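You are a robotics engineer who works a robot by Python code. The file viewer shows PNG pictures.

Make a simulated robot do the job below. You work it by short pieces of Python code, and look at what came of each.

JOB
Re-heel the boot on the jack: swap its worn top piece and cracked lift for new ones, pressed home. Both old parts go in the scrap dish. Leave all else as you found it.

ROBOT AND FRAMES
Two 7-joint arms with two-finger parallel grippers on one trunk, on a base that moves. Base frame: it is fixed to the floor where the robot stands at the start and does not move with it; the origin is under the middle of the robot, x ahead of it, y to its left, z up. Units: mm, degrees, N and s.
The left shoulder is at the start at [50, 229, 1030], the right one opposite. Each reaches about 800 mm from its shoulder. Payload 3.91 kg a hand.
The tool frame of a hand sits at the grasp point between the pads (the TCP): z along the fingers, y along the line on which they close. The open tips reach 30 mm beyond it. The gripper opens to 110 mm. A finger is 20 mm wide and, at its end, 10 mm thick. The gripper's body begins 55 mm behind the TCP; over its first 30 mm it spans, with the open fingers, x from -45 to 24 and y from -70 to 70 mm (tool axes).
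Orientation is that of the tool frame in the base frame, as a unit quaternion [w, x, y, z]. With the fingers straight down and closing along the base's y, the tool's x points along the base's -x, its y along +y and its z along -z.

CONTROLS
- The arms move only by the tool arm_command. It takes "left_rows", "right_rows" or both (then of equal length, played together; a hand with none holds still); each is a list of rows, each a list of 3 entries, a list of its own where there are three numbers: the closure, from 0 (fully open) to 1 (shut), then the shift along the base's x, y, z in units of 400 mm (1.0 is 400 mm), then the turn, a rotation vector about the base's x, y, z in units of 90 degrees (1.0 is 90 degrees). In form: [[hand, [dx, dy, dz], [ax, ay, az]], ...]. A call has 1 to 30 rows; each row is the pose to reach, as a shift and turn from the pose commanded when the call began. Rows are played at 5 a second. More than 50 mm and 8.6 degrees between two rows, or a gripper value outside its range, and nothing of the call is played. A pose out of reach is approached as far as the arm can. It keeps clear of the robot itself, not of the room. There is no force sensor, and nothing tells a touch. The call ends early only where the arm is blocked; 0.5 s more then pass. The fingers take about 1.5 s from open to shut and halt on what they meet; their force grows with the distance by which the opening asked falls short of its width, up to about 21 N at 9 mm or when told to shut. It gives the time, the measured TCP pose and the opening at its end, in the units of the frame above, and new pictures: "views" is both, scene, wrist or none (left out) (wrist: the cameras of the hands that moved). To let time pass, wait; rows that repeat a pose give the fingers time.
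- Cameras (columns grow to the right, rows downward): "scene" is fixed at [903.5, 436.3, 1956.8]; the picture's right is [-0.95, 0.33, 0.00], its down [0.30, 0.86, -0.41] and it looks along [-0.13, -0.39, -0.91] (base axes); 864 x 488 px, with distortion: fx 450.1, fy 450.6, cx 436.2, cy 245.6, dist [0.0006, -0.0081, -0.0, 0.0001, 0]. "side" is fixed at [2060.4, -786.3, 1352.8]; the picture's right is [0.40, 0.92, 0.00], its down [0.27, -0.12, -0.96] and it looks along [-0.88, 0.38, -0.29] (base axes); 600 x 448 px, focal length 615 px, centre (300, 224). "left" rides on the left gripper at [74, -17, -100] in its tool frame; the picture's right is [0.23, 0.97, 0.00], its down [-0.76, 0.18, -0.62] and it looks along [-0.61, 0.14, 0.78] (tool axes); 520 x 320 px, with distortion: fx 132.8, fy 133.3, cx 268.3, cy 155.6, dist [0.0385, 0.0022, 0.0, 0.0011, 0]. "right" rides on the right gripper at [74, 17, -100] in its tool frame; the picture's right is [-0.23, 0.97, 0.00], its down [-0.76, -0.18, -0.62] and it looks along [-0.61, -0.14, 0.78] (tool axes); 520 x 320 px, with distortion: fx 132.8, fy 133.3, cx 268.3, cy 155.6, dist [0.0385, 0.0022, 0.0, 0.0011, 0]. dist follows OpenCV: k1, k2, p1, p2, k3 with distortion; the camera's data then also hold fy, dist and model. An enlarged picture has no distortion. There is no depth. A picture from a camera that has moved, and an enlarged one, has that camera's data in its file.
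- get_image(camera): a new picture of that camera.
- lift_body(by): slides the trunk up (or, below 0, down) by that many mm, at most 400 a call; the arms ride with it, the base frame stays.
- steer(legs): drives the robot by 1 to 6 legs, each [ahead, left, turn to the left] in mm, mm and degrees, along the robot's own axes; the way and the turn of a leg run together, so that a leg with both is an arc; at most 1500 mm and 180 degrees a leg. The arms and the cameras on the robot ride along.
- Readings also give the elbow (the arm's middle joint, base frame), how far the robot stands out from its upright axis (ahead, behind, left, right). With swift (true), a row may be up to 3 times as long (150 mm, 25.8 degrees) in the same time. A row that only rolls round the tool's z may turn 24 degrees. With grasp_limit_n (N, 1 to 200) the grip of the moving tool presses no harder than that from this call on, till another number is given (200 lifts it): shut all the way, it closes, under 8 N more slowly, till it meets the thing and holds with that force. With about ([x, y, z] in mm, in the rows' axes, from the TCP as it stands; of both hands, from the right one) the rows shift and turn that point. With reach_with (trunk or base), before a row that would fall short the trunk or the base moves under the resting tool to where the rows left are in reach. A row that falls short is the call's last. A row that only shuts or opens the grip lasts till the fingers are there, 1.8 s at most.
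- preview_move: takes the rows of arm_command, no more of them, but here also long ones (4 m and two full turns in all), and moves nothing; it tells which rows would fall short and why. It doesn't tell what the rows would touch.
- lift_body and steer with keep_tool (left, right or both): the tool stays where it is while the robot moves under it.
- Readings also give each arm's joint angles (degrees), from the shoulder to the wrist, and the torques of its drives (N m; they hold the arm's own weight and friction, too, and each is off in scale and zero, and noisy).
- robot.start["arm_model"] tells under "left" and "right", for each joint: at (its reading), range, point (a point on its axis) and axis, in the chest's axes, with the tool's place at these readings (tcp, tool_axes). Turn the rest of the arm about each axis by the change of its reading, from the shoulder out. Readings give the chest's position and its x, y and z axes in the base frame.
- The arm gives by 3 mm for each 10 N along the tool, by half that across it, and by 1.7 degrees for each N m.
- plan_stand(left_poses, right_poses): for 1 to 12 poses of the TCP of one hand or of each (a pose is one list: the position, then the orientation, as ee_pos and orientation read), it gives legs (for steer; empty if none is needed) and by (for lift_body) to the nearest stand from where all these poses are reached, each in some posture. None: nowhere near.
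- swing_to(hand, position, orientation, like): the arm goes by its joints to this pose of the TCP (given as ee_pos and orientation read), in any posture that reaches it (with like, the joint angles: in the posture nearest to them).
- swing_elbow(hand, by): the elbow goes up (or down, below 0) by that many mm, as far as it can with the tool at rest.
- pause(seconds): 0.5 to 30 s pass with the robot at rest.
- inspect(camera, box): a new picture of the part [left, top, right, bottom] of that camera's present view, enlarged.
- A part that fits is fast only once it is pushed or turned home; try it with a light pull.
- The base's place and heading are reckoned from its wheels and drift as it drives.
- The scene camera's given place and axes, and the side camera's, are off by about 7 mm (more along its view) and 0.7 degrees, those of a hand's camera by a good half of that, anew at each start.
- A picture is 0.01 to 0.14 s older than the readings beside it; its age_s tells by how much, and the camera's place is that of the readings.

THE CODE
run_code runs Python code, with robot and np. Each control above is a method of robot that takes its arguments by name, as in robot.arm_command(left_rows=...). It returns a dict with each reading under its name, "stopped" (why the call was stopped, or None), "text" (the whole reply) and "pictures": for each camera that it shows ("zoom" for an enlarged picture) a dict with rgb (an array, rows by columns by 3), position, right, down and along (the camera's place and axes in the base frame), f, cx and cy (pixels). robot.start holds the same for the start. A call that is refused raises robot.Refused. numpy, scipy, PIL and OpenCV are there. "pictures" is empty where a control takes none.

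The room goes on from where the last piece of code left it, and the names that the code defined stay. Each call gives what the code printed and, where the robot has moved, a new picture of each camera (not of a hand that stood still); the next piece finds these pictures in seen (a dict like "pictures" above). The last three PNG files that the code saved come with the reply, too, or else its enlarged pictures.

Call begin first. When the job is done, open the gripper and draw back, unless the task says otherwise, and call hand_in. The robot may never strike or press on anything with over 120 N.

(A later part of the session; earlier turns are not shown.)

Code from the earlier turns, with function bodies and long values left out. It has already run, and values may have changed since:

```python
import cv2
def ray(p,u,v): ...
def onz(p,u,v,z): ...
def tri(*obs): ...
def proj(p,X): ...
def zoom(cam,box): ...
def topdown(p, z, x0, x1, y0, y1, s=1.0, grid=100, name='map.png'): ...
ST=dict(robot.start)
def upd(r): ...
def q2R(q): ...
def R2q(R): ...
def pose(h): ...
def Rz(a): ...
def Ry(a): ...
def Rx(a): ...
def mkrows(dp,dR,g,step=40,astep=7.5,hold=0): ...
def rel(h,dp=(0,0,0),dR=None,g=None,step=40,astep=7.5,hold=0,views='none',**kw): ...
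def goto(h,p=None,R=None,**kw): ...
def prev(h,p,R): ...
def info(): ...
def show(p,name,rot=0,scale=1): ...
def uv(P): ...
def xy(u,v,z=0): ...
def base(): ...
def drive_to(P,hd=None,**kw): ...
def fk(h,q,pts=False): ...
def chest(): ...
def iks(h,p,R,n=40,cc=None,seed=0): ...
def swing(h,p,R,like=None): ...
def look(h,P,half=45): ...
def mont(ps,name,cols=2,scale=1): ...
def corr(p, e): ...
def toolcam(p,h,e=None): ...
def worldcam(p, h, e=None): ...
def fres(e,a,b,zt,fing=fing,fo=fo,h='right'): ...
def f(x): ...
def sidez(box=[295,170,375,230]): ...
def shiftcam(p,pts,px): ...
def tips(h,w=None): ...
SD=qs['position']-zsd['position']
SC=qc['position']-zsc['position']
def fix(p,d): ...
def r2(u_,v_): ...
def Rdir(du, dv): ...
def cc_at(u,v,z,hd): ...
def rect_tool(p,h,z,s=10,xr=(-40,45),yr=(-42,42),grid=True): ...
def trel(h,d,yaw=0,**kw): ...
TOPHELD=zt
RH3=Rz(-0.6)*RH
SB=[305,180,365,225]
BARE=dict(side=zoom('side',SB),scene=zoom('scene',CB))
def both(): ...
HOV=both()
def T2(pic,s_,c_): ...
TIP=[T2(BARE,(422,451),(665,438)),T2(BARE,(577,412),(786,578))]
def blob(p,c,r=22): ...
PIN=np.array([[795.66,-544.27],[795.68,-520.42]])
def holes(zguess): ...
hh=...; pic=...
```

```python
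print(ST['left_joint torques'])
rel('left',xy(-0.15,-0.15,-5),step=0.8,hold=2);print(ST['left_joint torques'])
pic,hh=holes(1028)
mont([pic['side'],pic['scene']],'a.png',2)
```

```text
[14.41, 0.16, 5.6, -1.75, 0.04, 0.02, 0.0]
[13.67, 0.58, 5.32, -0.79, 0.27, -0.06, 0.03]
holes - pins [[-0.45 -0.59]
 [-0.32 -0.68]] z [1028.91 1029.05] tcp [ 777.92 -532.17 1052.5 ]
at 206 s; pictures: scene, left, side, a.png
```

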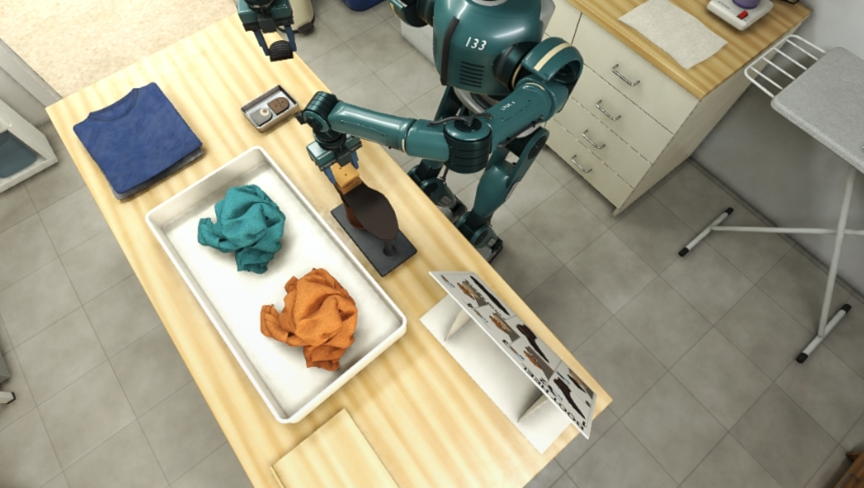

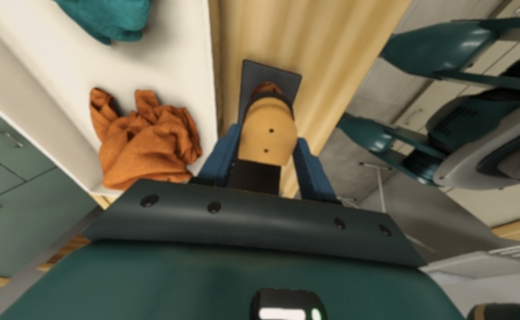

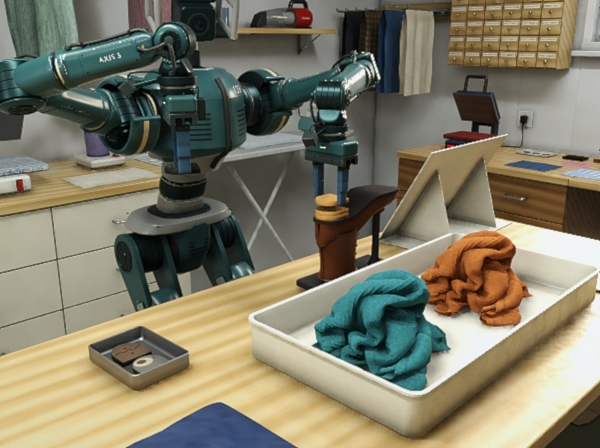

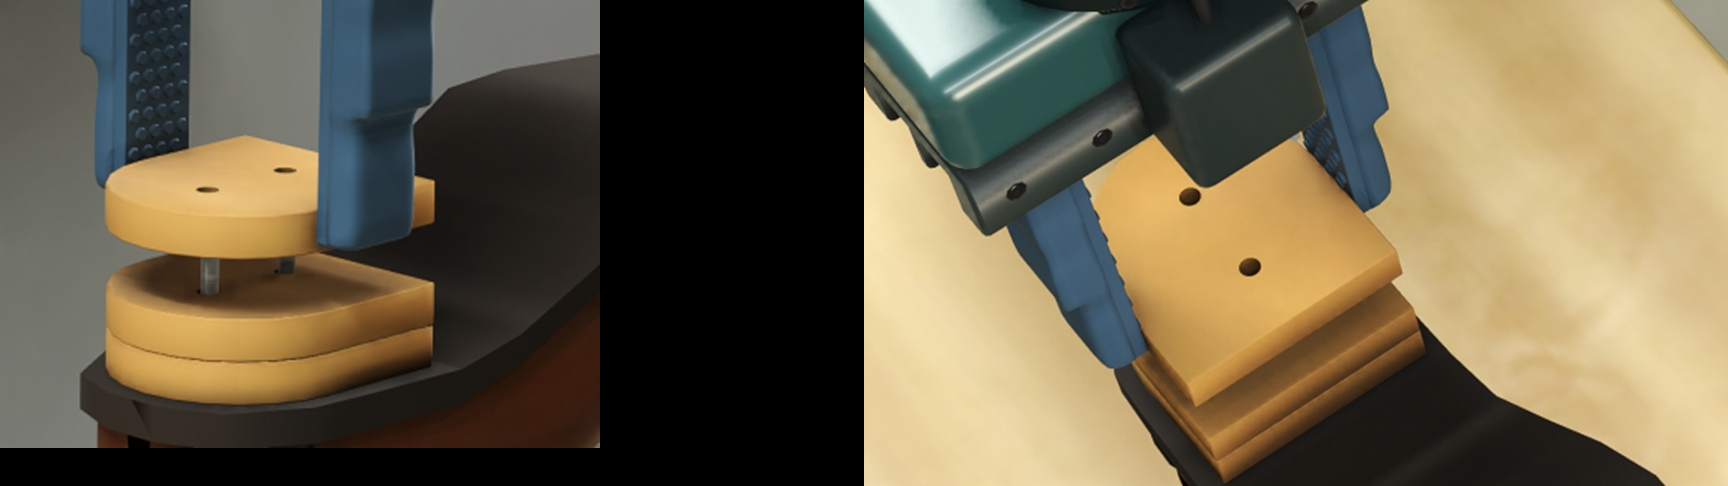

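```python
rel('left',xy(0.3,0.5,-4),step=0.8,hold=2);print(ST['left_joint torques'])
pic,hh=holes(1025)
mont([pic['side'],pic['scene']],'a.png',2)
```

```text
[14.48, 0.92, 5.66, -1.67, 0.06, -0.01, -0.04]
holes - pins [[-0.4  -0.55]
 [-0.3  -0.63]] z [1024.51 1024.64] tcp [ 777.39 -533.36 1048.5 ]
at 208 s; pictures: scene, left, side, a.png
```

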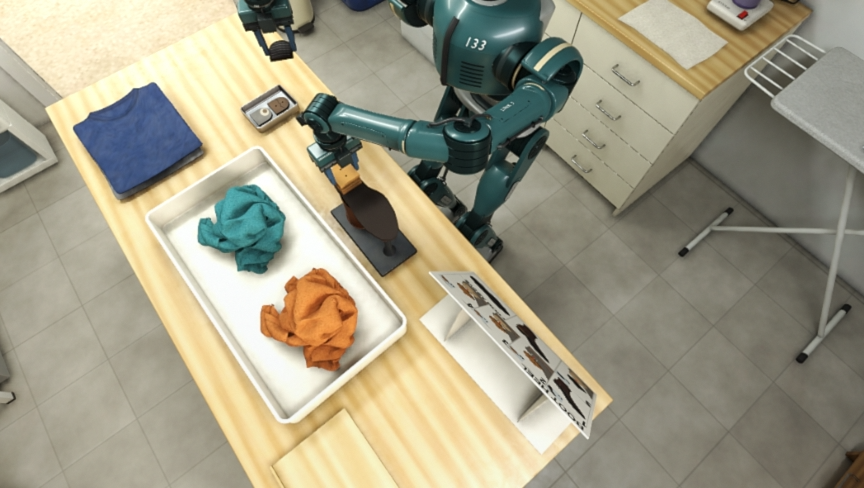

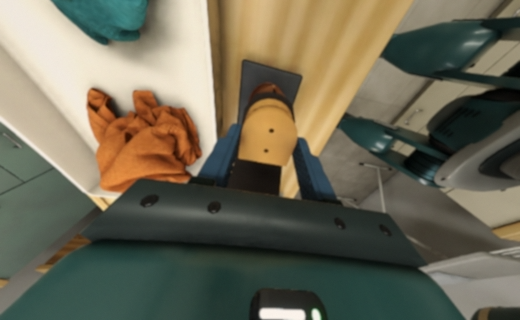

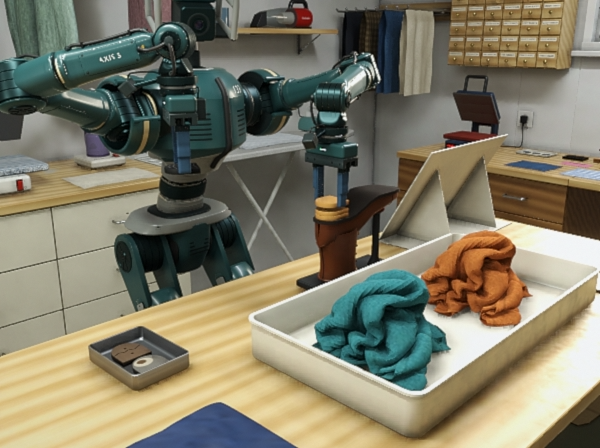

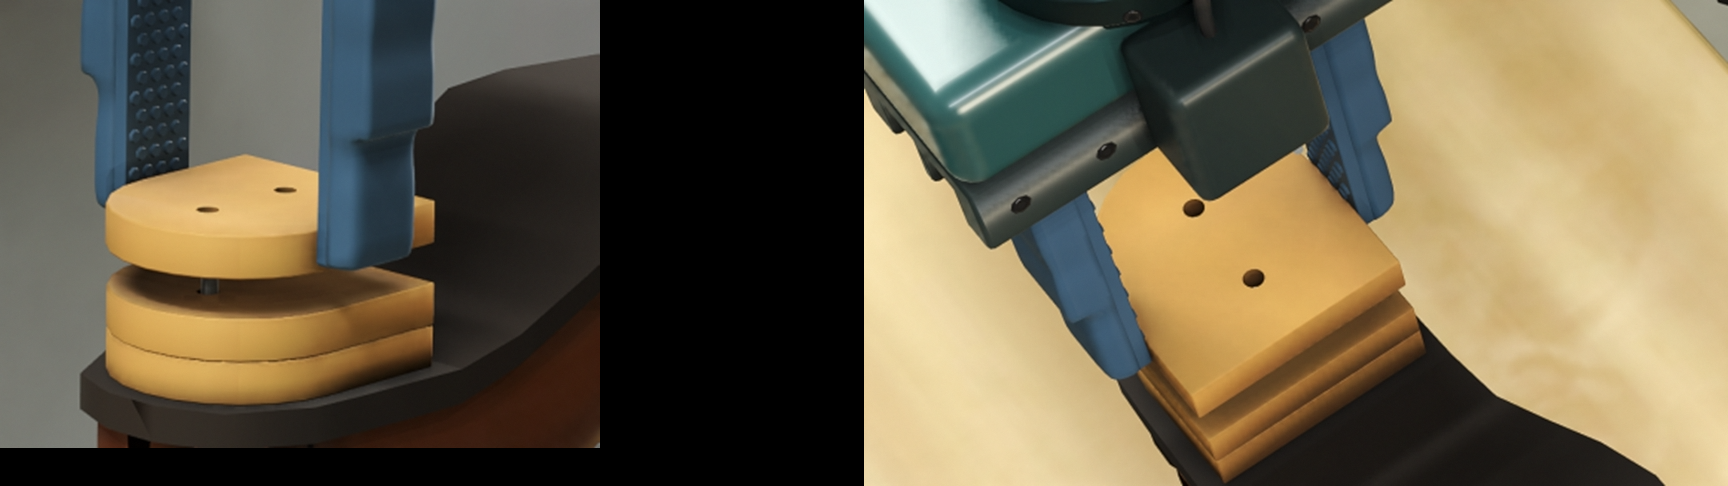

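```python
ims=[]
for dz,d in((-5,0.3),(-4,0),(-3,0)):
    rel('left',xy(d,d,dz),step=1,hold=2);print(uv(pose('left')[0]),ST['left_joint torques'])
    ims.append(zoom('side',SB))
mont(ims+[BARE['side']],'a.png',2,1.3)
```

```text
[ 778.07 -532.65 1043.4 ] [14.6, 1.19, 5.73, -1.6, 0.0, -0.03, 0.02]
[ 778.17 -533.54 1038.8 ] [13.71, 0.29, 4.98, -1.23, 0.09, -0.1, 0.03]
[ 778.17 -533.54 1038.8 ] [11.62, -0.36, 3.45, -0.49, 0.03, -0.21, 0.05]
at 212 s; pictures: scene, left, side, a.png
```

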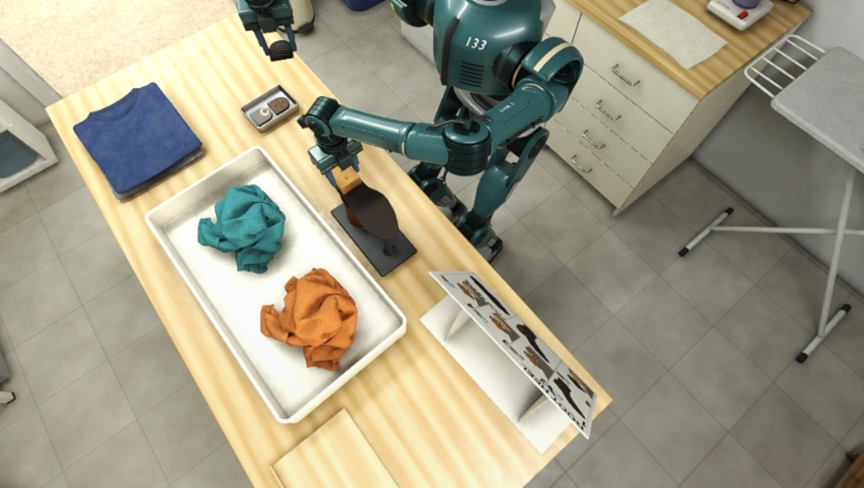

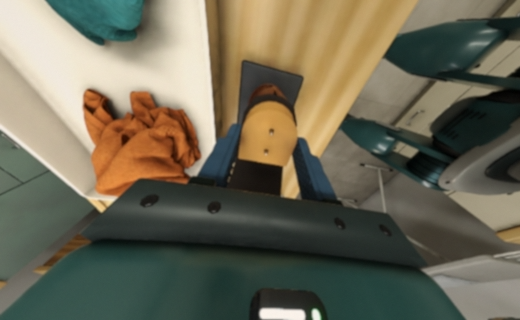

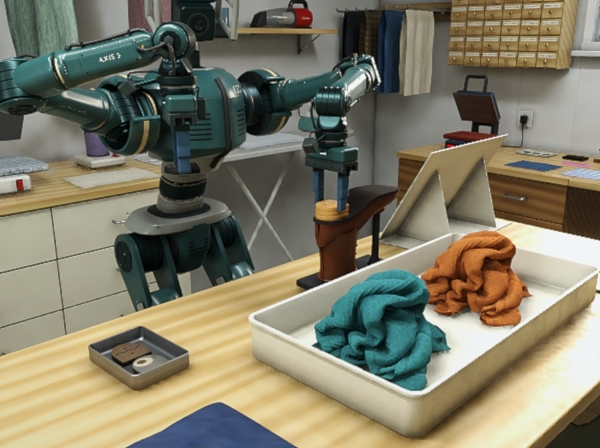

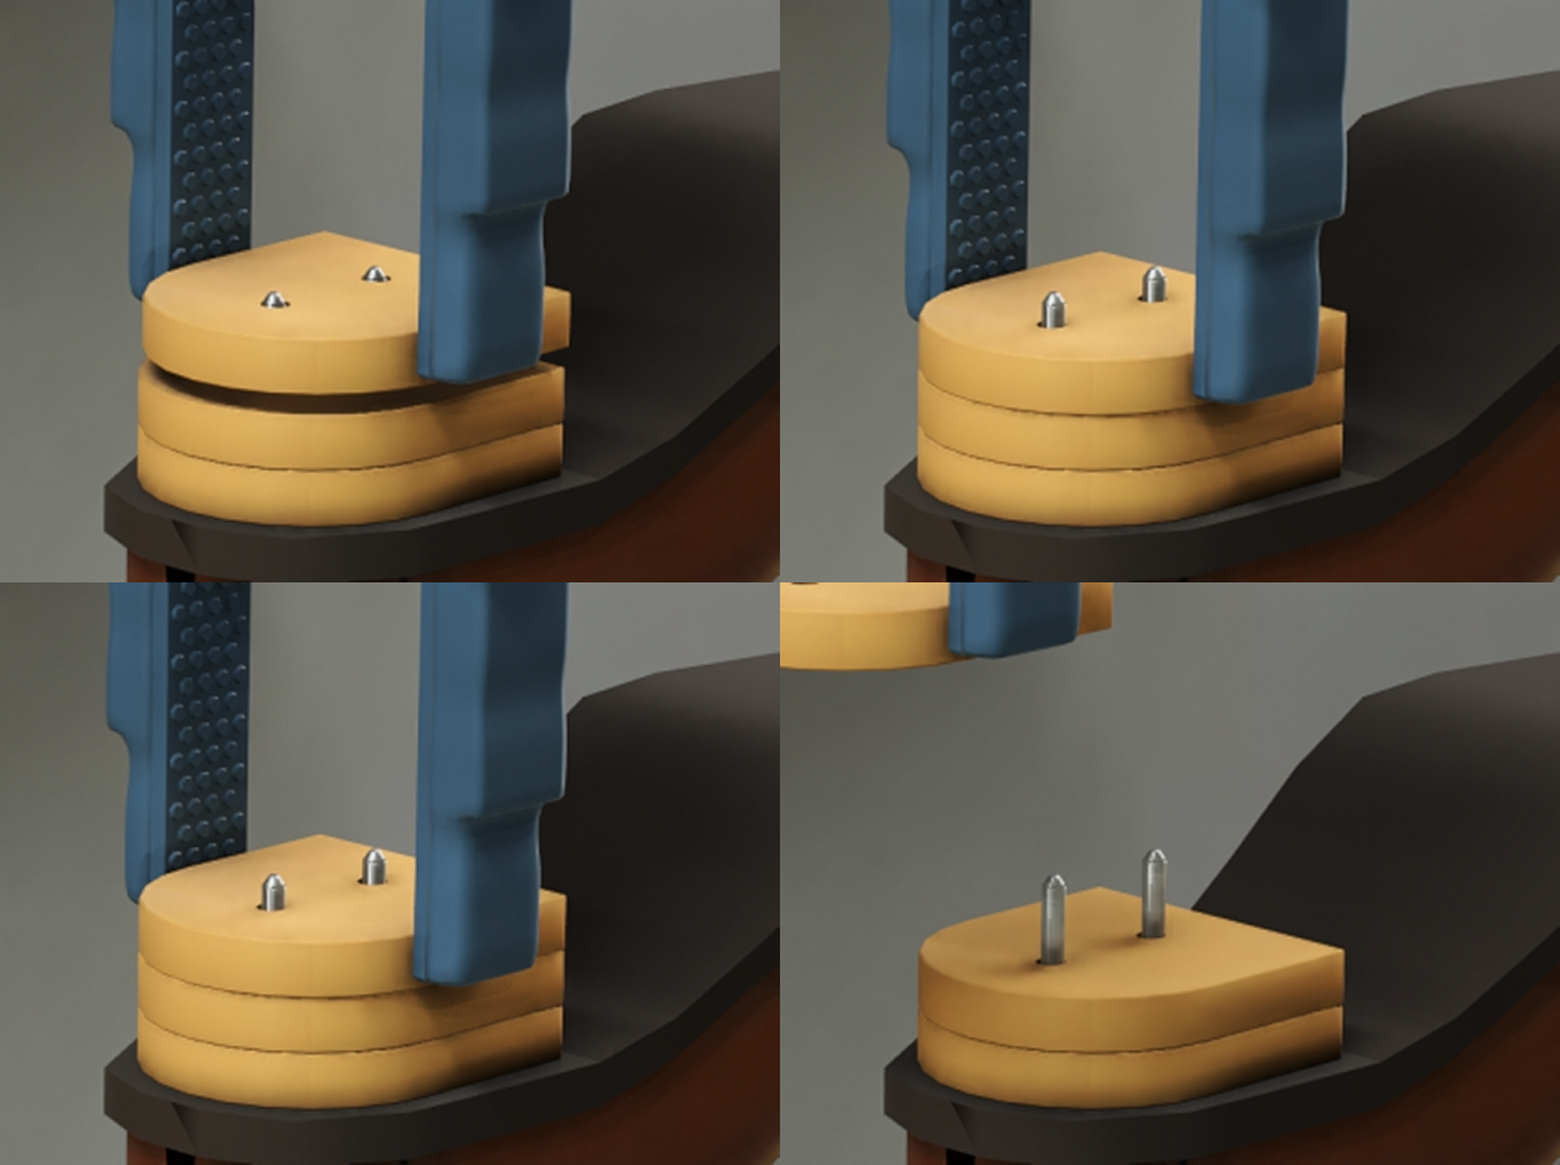

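```python
rel('left',[0,0,3],step=1.5,hold=1)
rel('left',g=0.35,hold=4)
rel('left',[0,0,22],step=6,hold=1)
rel('left',xy(0,-1.5,0),g=0.8,hold=6);print(uv(pose('left')[0]),ST['left_width'],ST['left_joint torques'])
ims=[zoom('side',SB)]
rel('left',[0,0,-14],step=2,hold=1);print(uv(pose('left')[0]),ST['left_joint torques'])
for dz in(-5,-4,-4):
    rel('left',[0,0,dz],step=1,hold=2);print(uv(pose('left')[0]),ST['left_joint torques'])
ims.append(zoom('side',SB))
rel('left',[0,0,14],step=3)
rel('left',[0,0,40],step=12,hold=1)
ims.append(zoom('side',SB))
mont(ims,'a.png',2,1.3)
```

```text
[ 778.06 -534.45 1060.8 ] 21.8 [14.82, 0.7, 5.34, -1.53, 0.08, -0.02, 0.0]
[ 778.33 -533.7  1046.1 ] [13.59, -0.49, 5.21, -0.69, 0.19, -0.29, 0.08]
[ 778.24 -533.67 1046.  ] [10.43, -0.65, 2.94, -0.23, 0.24, -0.29, 0.02]
[ 778.2  -533.76 1045.9 ] [7.26, -1.68, 1.42, -0.06, 0.02, -0.9, 0.02]
[ 778.11 -533.73 1045.9 ] [4.09, -1.88, -1.1, 1.2, 0.28, -0.72, 0.02]
at 225 s; pictures: scene, left, side, a.png
```

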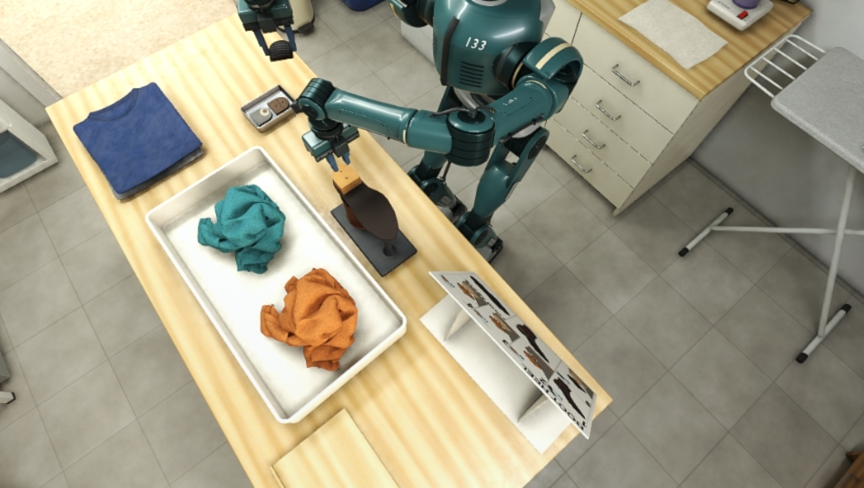

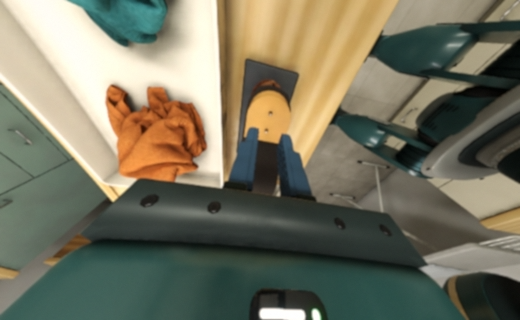

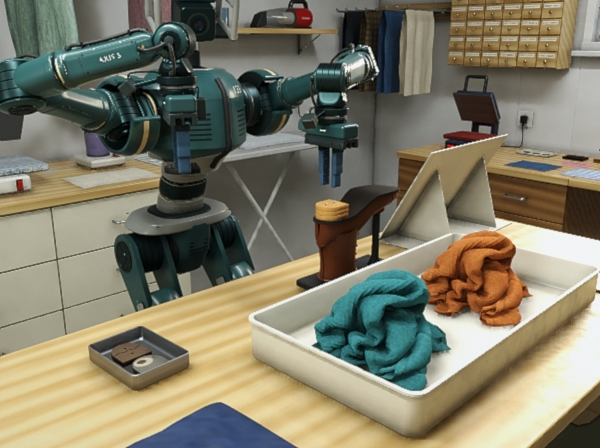

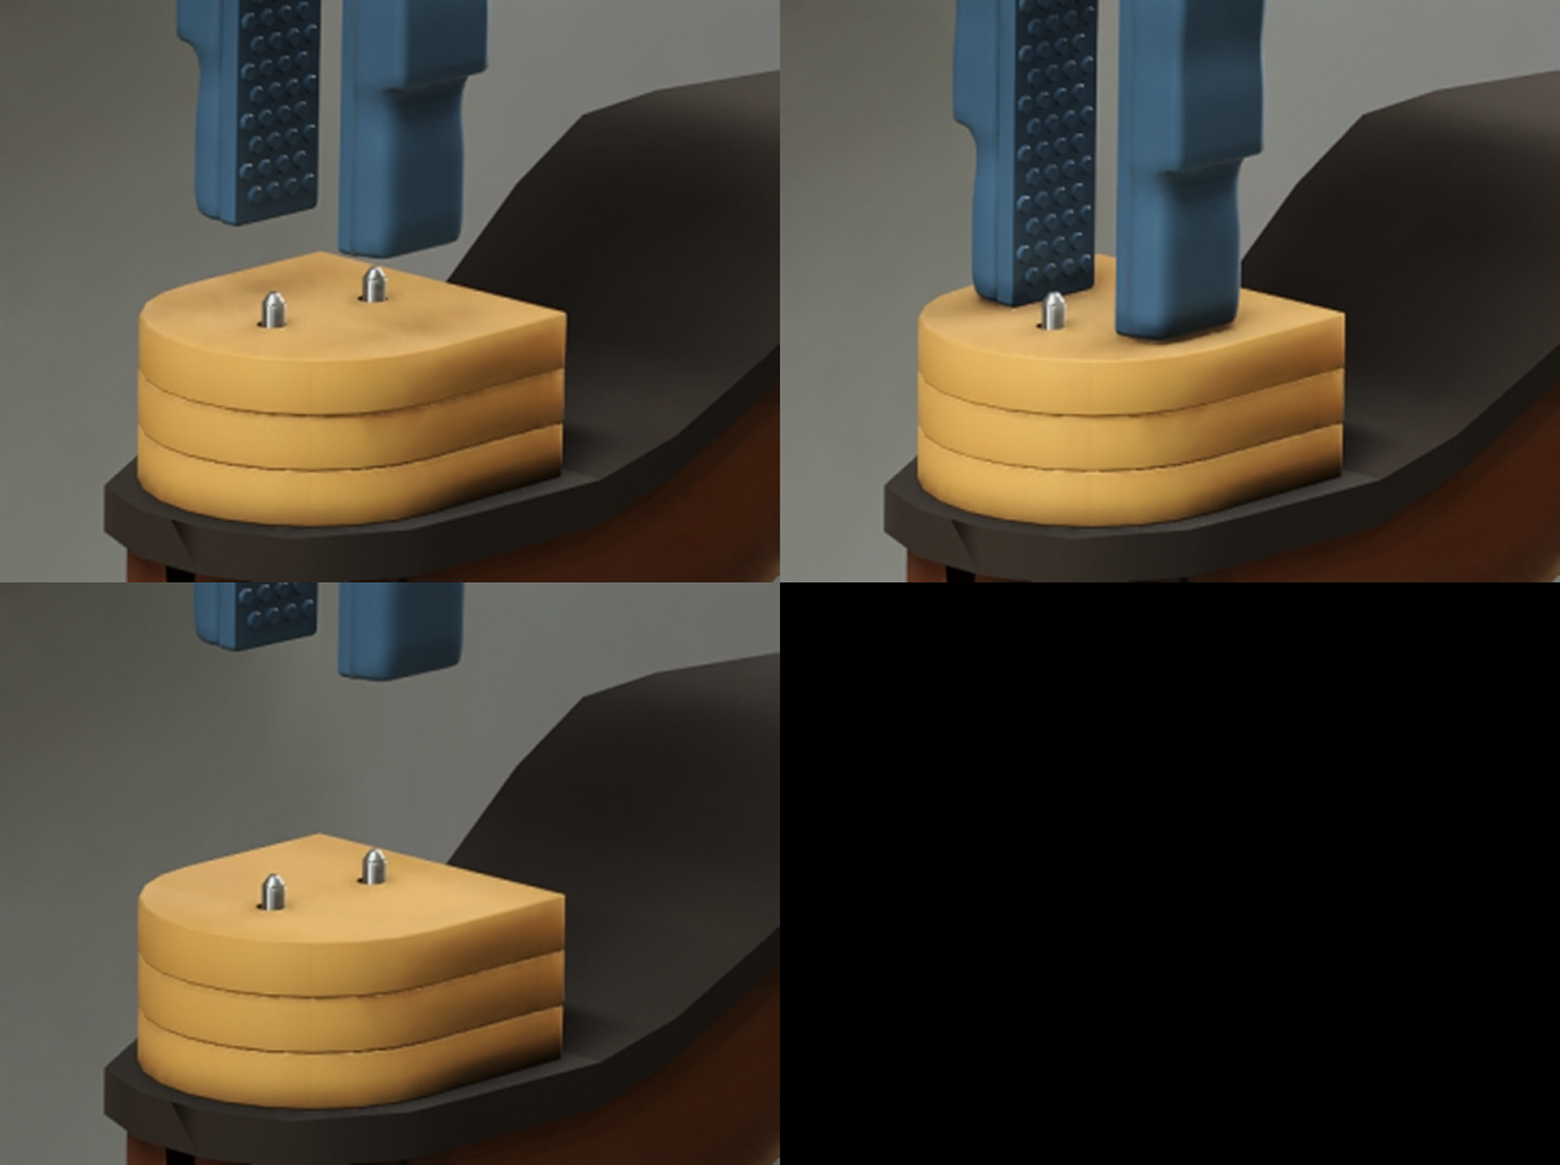

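```python
goto('left',xy(760,-470,1150),RH3)
goto('left',xy(700,-260,1220),Rz(-20)*RH3,g=0)
SEAT=both()
goto('right',xy(770,-680,1120),RH3)
goto('right',xy(778,-533.5,1085),RH3,step=25,hold=2)
goto('right',xy(778,-533.5,1061),RH3,step=6,hold=2)
print(ST['right_joint angles'])
HOV2=both();zt=zoom('right',[215,65,325,175])
show(HOV2['side'],'a.png',0,2);show(HOV2['scene'],'b.png',0,2)
mont([rect_tool(TOPHELD,'right',24.4),rect_tool(zt,'right',24.4)],'c.png')
```

```text
left at [ 873.  -185.4 1152.1] err [-1.28 -0.63  2.1 ] rot err [-0.23 -0.12  0.18] w 21.6
left at [ 748.7   -5.7 1220.3] err [2.01 1.81 0.3 ] rot err [ 0.08  0.08 -0.17] w 109.8
right at [ 955.  -378.6 1119.6] err [ 0.18  0.37 -0.4 ] rot err [-0.16 -0.03  0.02] w 55.3
right at [ 913.9 -238.9 1084.7] err [ 1.18 -0.48 -0.3 ] rot err [-0.09  0.07  0.02] w 55.3
right at [ 912.5 -237.9 1060.7] err [-0.22  0.52 -0.3 ] rot err [-0.16 -0.03  0.02] w 55.3
[107.4, 9.8, -102.2, 78.6, 108.6, -84.9, -20.9]
at 233 s; pictures: scene, right, left, side, a.png, b.png, c.png
```

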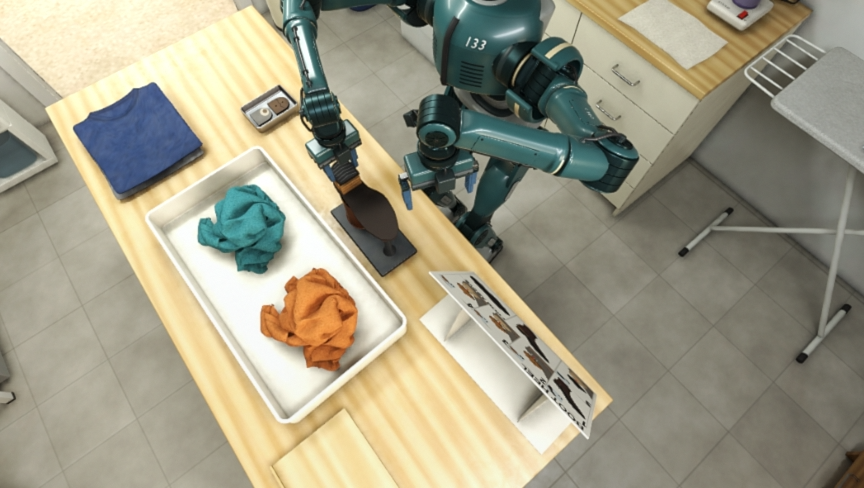

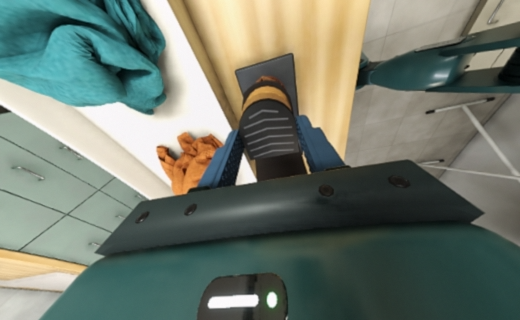

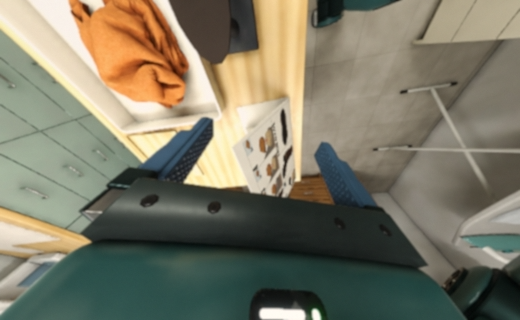

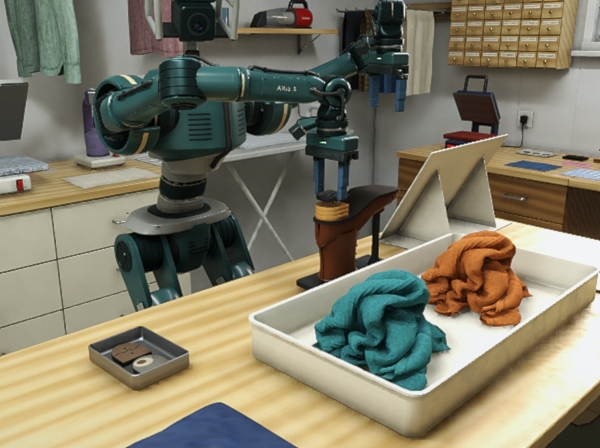

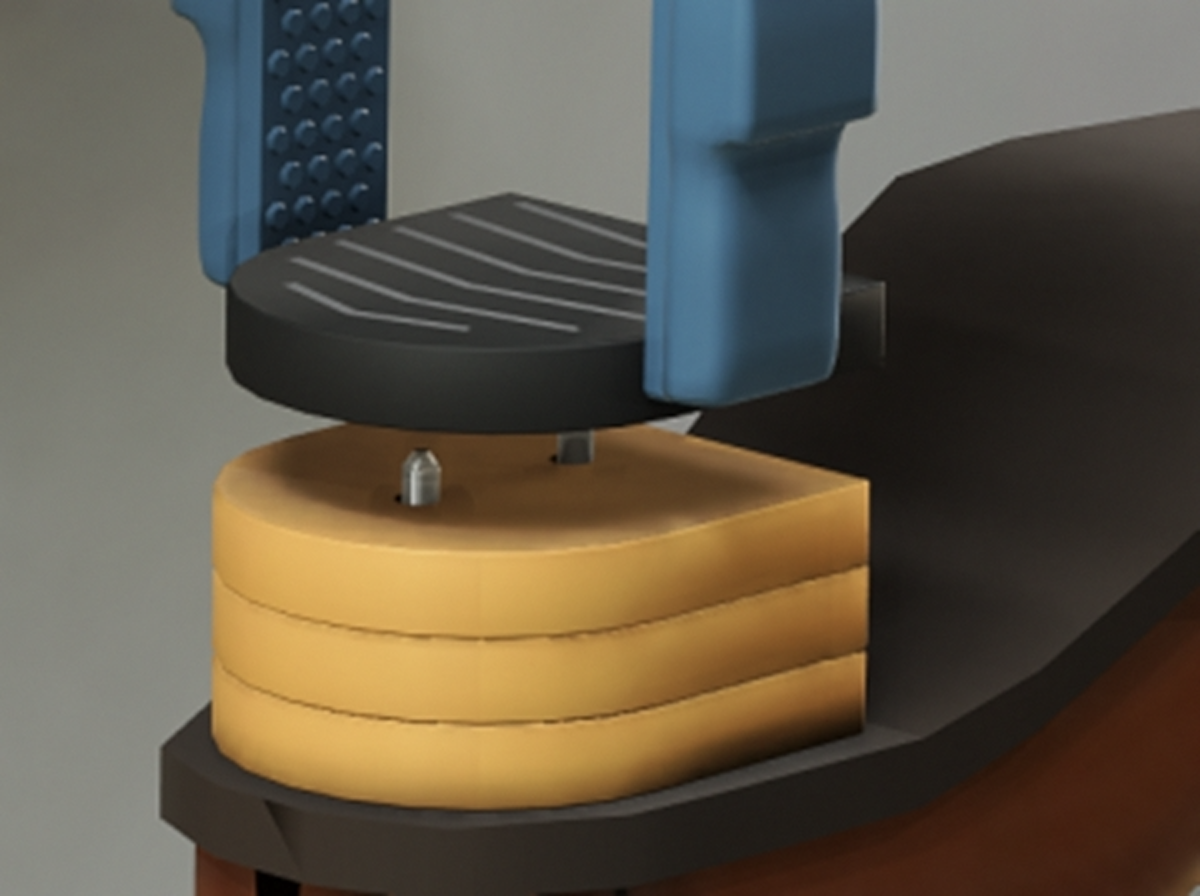

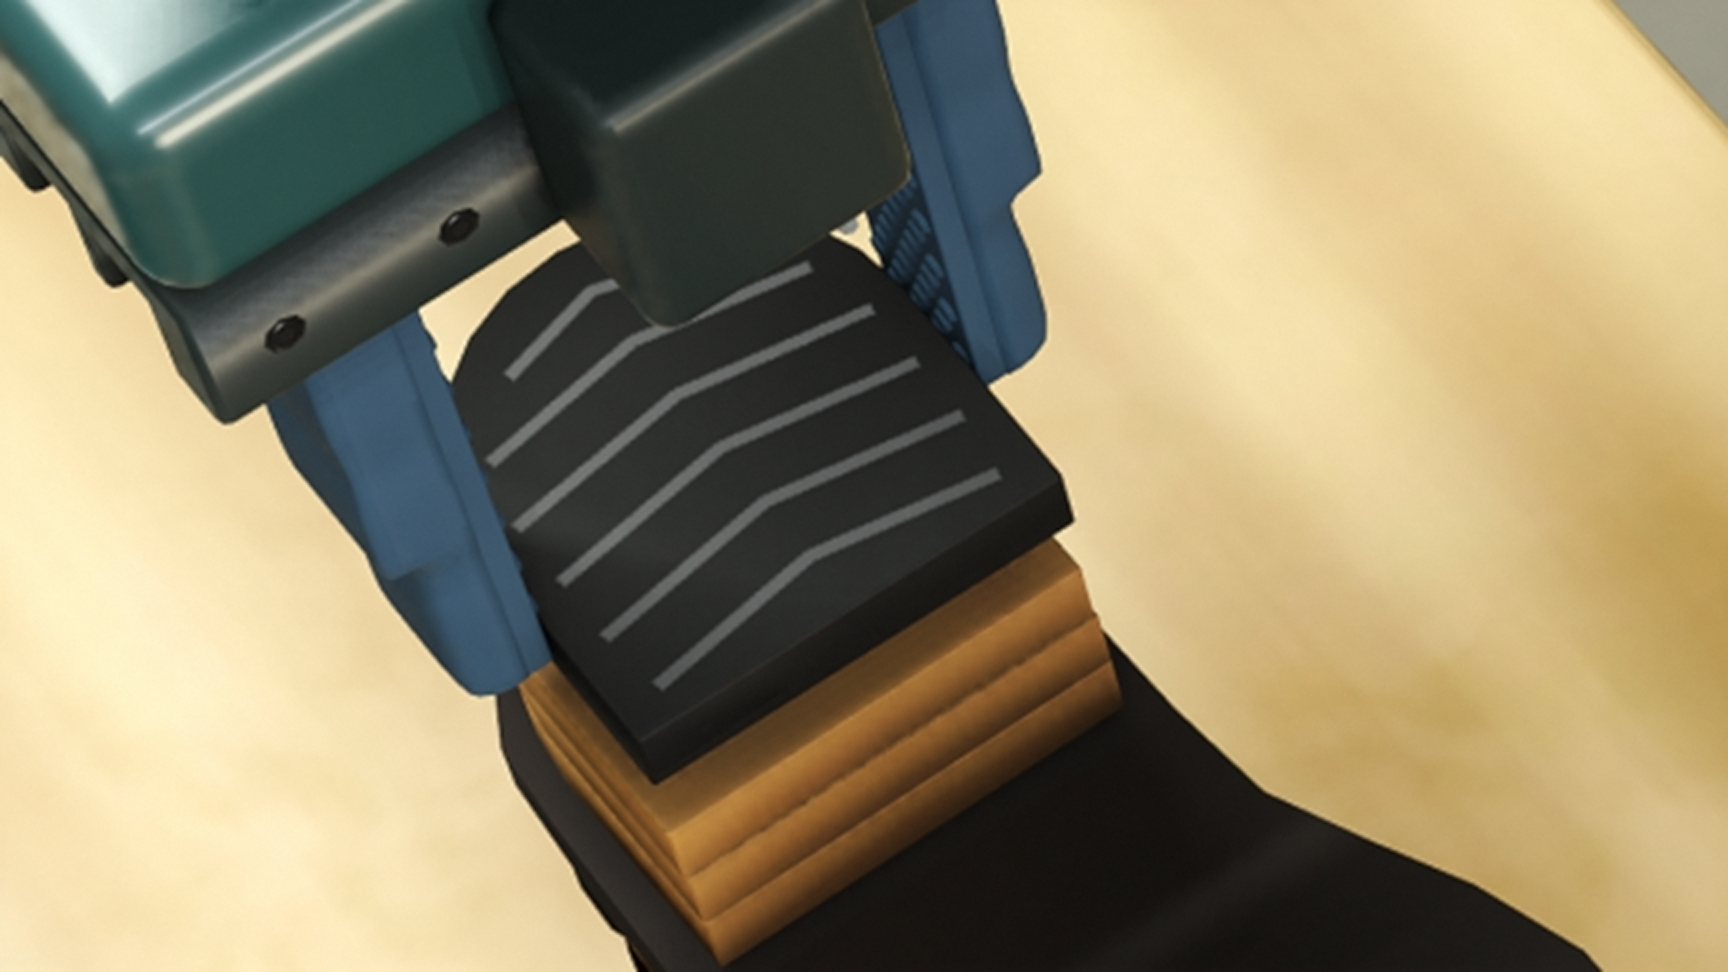

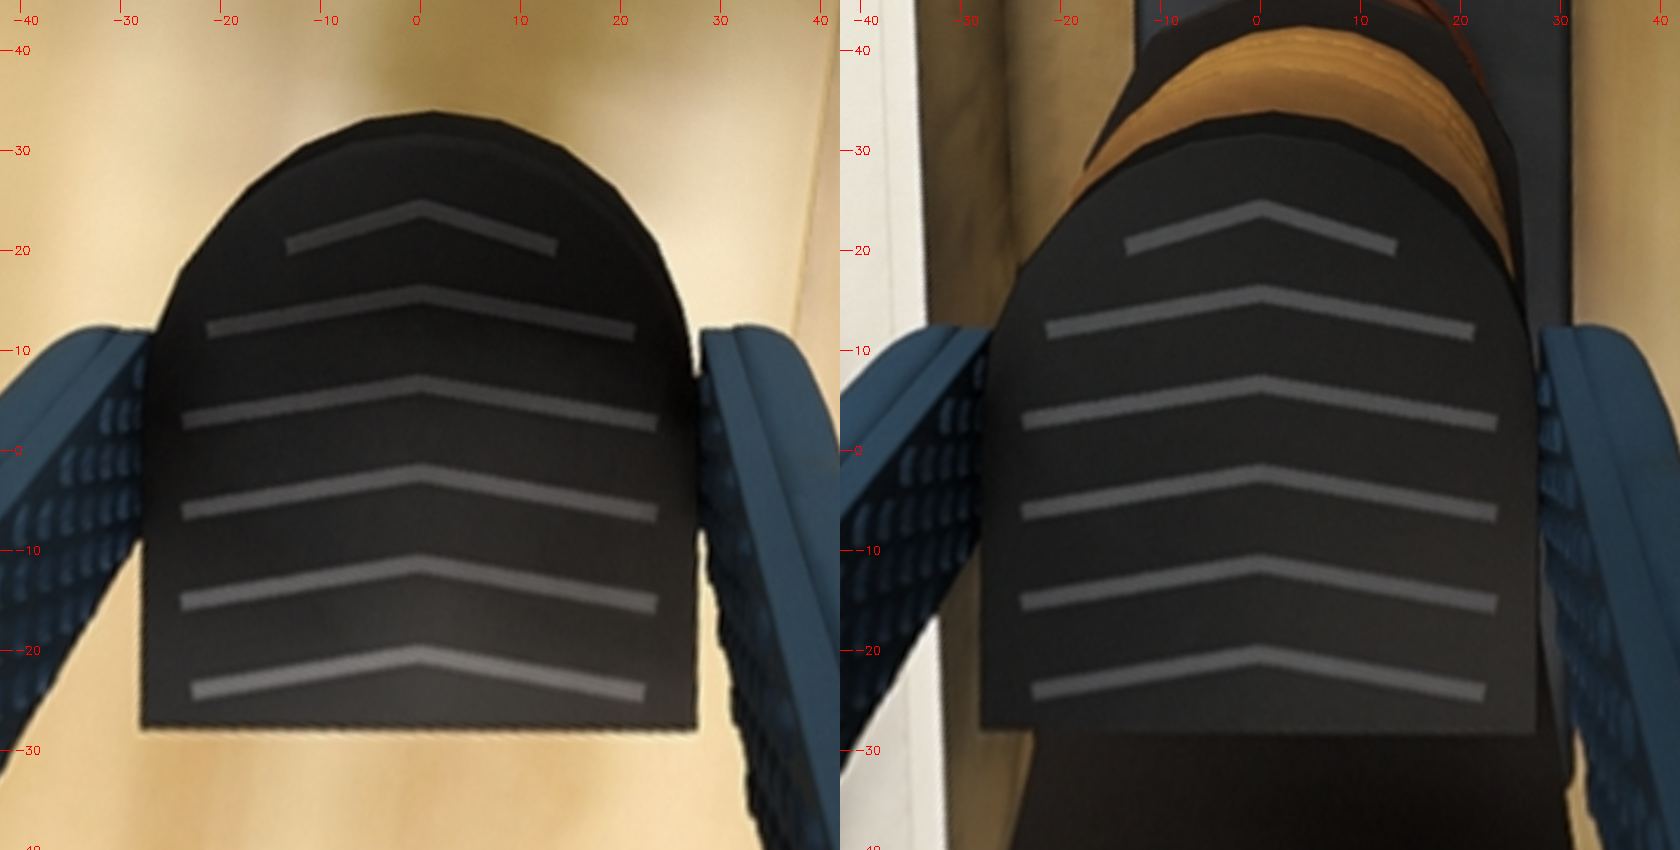

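```python
Bc,Ac=T2(HOV2,(510,192),(1059,474)),T2(HOV2,(886,282),(643,740));print(Bc,Ac)
mid=(Bc[0]+Ac[0])/2;print('mid',mid,'target',(795.67,-503.6),'angle',np.degrees(np.arctan2(*(Ac[0]-Bc[0])[1::-1])))
print('apexes',T2(HOV2,(350,312),(593,290)),T2(HOV2,(410,299),(633,341)),T2(HOV2,(525,272),(721,446)),T2(HOV2,(583,256),(765,500)))
print('seated lift corners',T2(HOV2,(869,482),(674,834)))
def track(ref,new,box):
    x0,y0,x1,y1=[int(b/2) for b in box]
    g=lambda p:cv2.GaussianBlur(cv2.cvtColor(np.ascontiguousarray(p['rgb']),cv2.COLOR_RGB2GRAY).astype(np.float32),(0,0),0.8)
    a=g(ref)[y0:y1,x0:x1];b=g(new);m=cv2.matchTemplate(b,a,cv2.TM_CCOEFF_NORMED);_,mx,_,(x,y)=cv2.minMaxLoc(m)
    dx=(m[y,x-1]-m[y,x+1])/(2*(m[y,x-1]-2*m[y,x]+m[y,x+1]));dy=(m[y-1,x]-m[y+1,x])/(2*(m[y-1,x]-2*m[y,x]+m[y+1,x]))
    return np.array([x+dx-x0,y+dy-y0])*2,mx
S_c=np.array([470,285.]);C_c=np.array([721,446.]);X_c=T2(HOV2,(525,272),C_c)[0]
def topoff():
    pic=both();ds,m1=track(HOV2['side'],pic['side'],(280,235,630,345));dc,m2=track(HOV2['scene'],pic['scene'],(590,370,900,600))
    X=T2(pic,np.array([525,272])+ds,C_c+dc)[0];m=mid+X-X_c
    e=m[:2]-[795.67,-503.6];print('offset',e,'top z',round(m[2],2),round(m1,2),round(m2,2),'tcp',uv(pose('right')[0]),ST['right_joint torques']);return pic,e,m[2]
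pic,e,zz=topoff()
```

```text
(array([ 768.41, -502.39, 1037.55]), np.float64(0.34895463717621333)) (array([ 823.28, -501.89, 1037.67]), np.float64(0.37054819427496255))
mid [ 795.84 -502.14 1037.61] target (795.67, -503.6) angle 0.5211978214311186
apexes (array([ 794.67, -554.12, 1037.8 ]), np.float64(0.3114222656113371)) (array([ 795.11, -545.6 , 1037.89]), np.float64(0.18745980268098345)) (array([ 795.29, -528.13, 1037.9 ]), np.float64(0.15919378645366064)) (array([ 795.48, -519.22, 1038.15]), np.float64(0.2252979289292851))
seated lift corners (array([ 823.09, -503.79, 1015.75]), np.float64(0.4738697092213084))
offset [0.17 1.46] top z 1037.61 1.0 1.0 tcp [ 777.97 -532.93 1060.7 ] [13.95, 1.58, 6.29, -2.14, -0.04, -0.1, -0.02]
at 233 s; pictures: 307_zoom.png, 308_zoom.png
```

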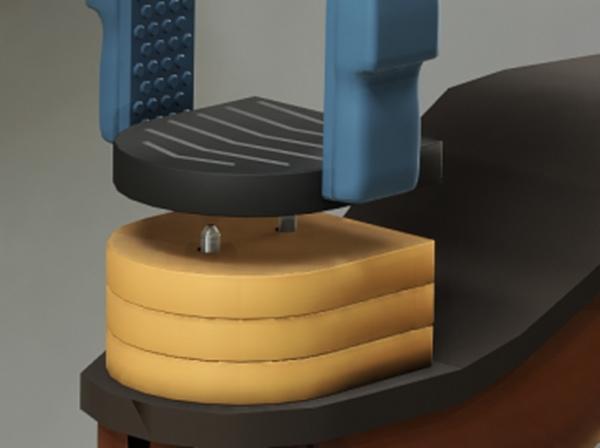

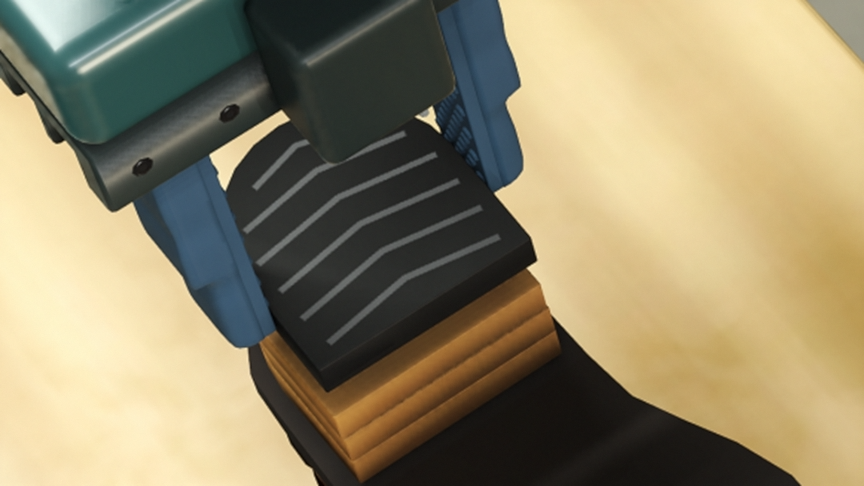

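```python
def topoff():
    pic=both();ds,m1=track(HOV2['side'],pic['side'],(280,235,630,345));dc,m2=track(HOV2['scene'],pic['scene'],(590,370,900,600))
    X=T2(pic,np.array([525,272])+ds,C_c+dc)[0];z=mid[2]+X[2]-X_c[2]
    e=X[:2]-[795.6,-529.6];print('offset',e,'top z',round(z,2),round(m1,2),round(m2,2),'tcp',uv(pose('right')[0]),ST['right_joint torques']);return pic,e,z
rel('right',xy(0.3,-1.3,-4.3),Rz(0.7),step=1.5,hold=2)
pic,e,zz=topoff()
for i in range(4):
    if np.linalg.norm(e)<0.4: break
    rel('right',xy(-0.7*e[0],-0.7*e[1],0),hold=2)
    pic,e,zz=topoff()
show(pic['side'],'a.png',0,2);show(pic['scene'],'b.png',0,2)
```

```text
offset [0.03 0.03] top z 1034.17 0.99 1.0 tcp [ 777.73 -534.76 1056.9 ] [13.79, 1.34, 6.38, -2.02, -0.03, -0.15, -0.04]
at 234 s; pictures: scene, right, side, a.png, b.png
```

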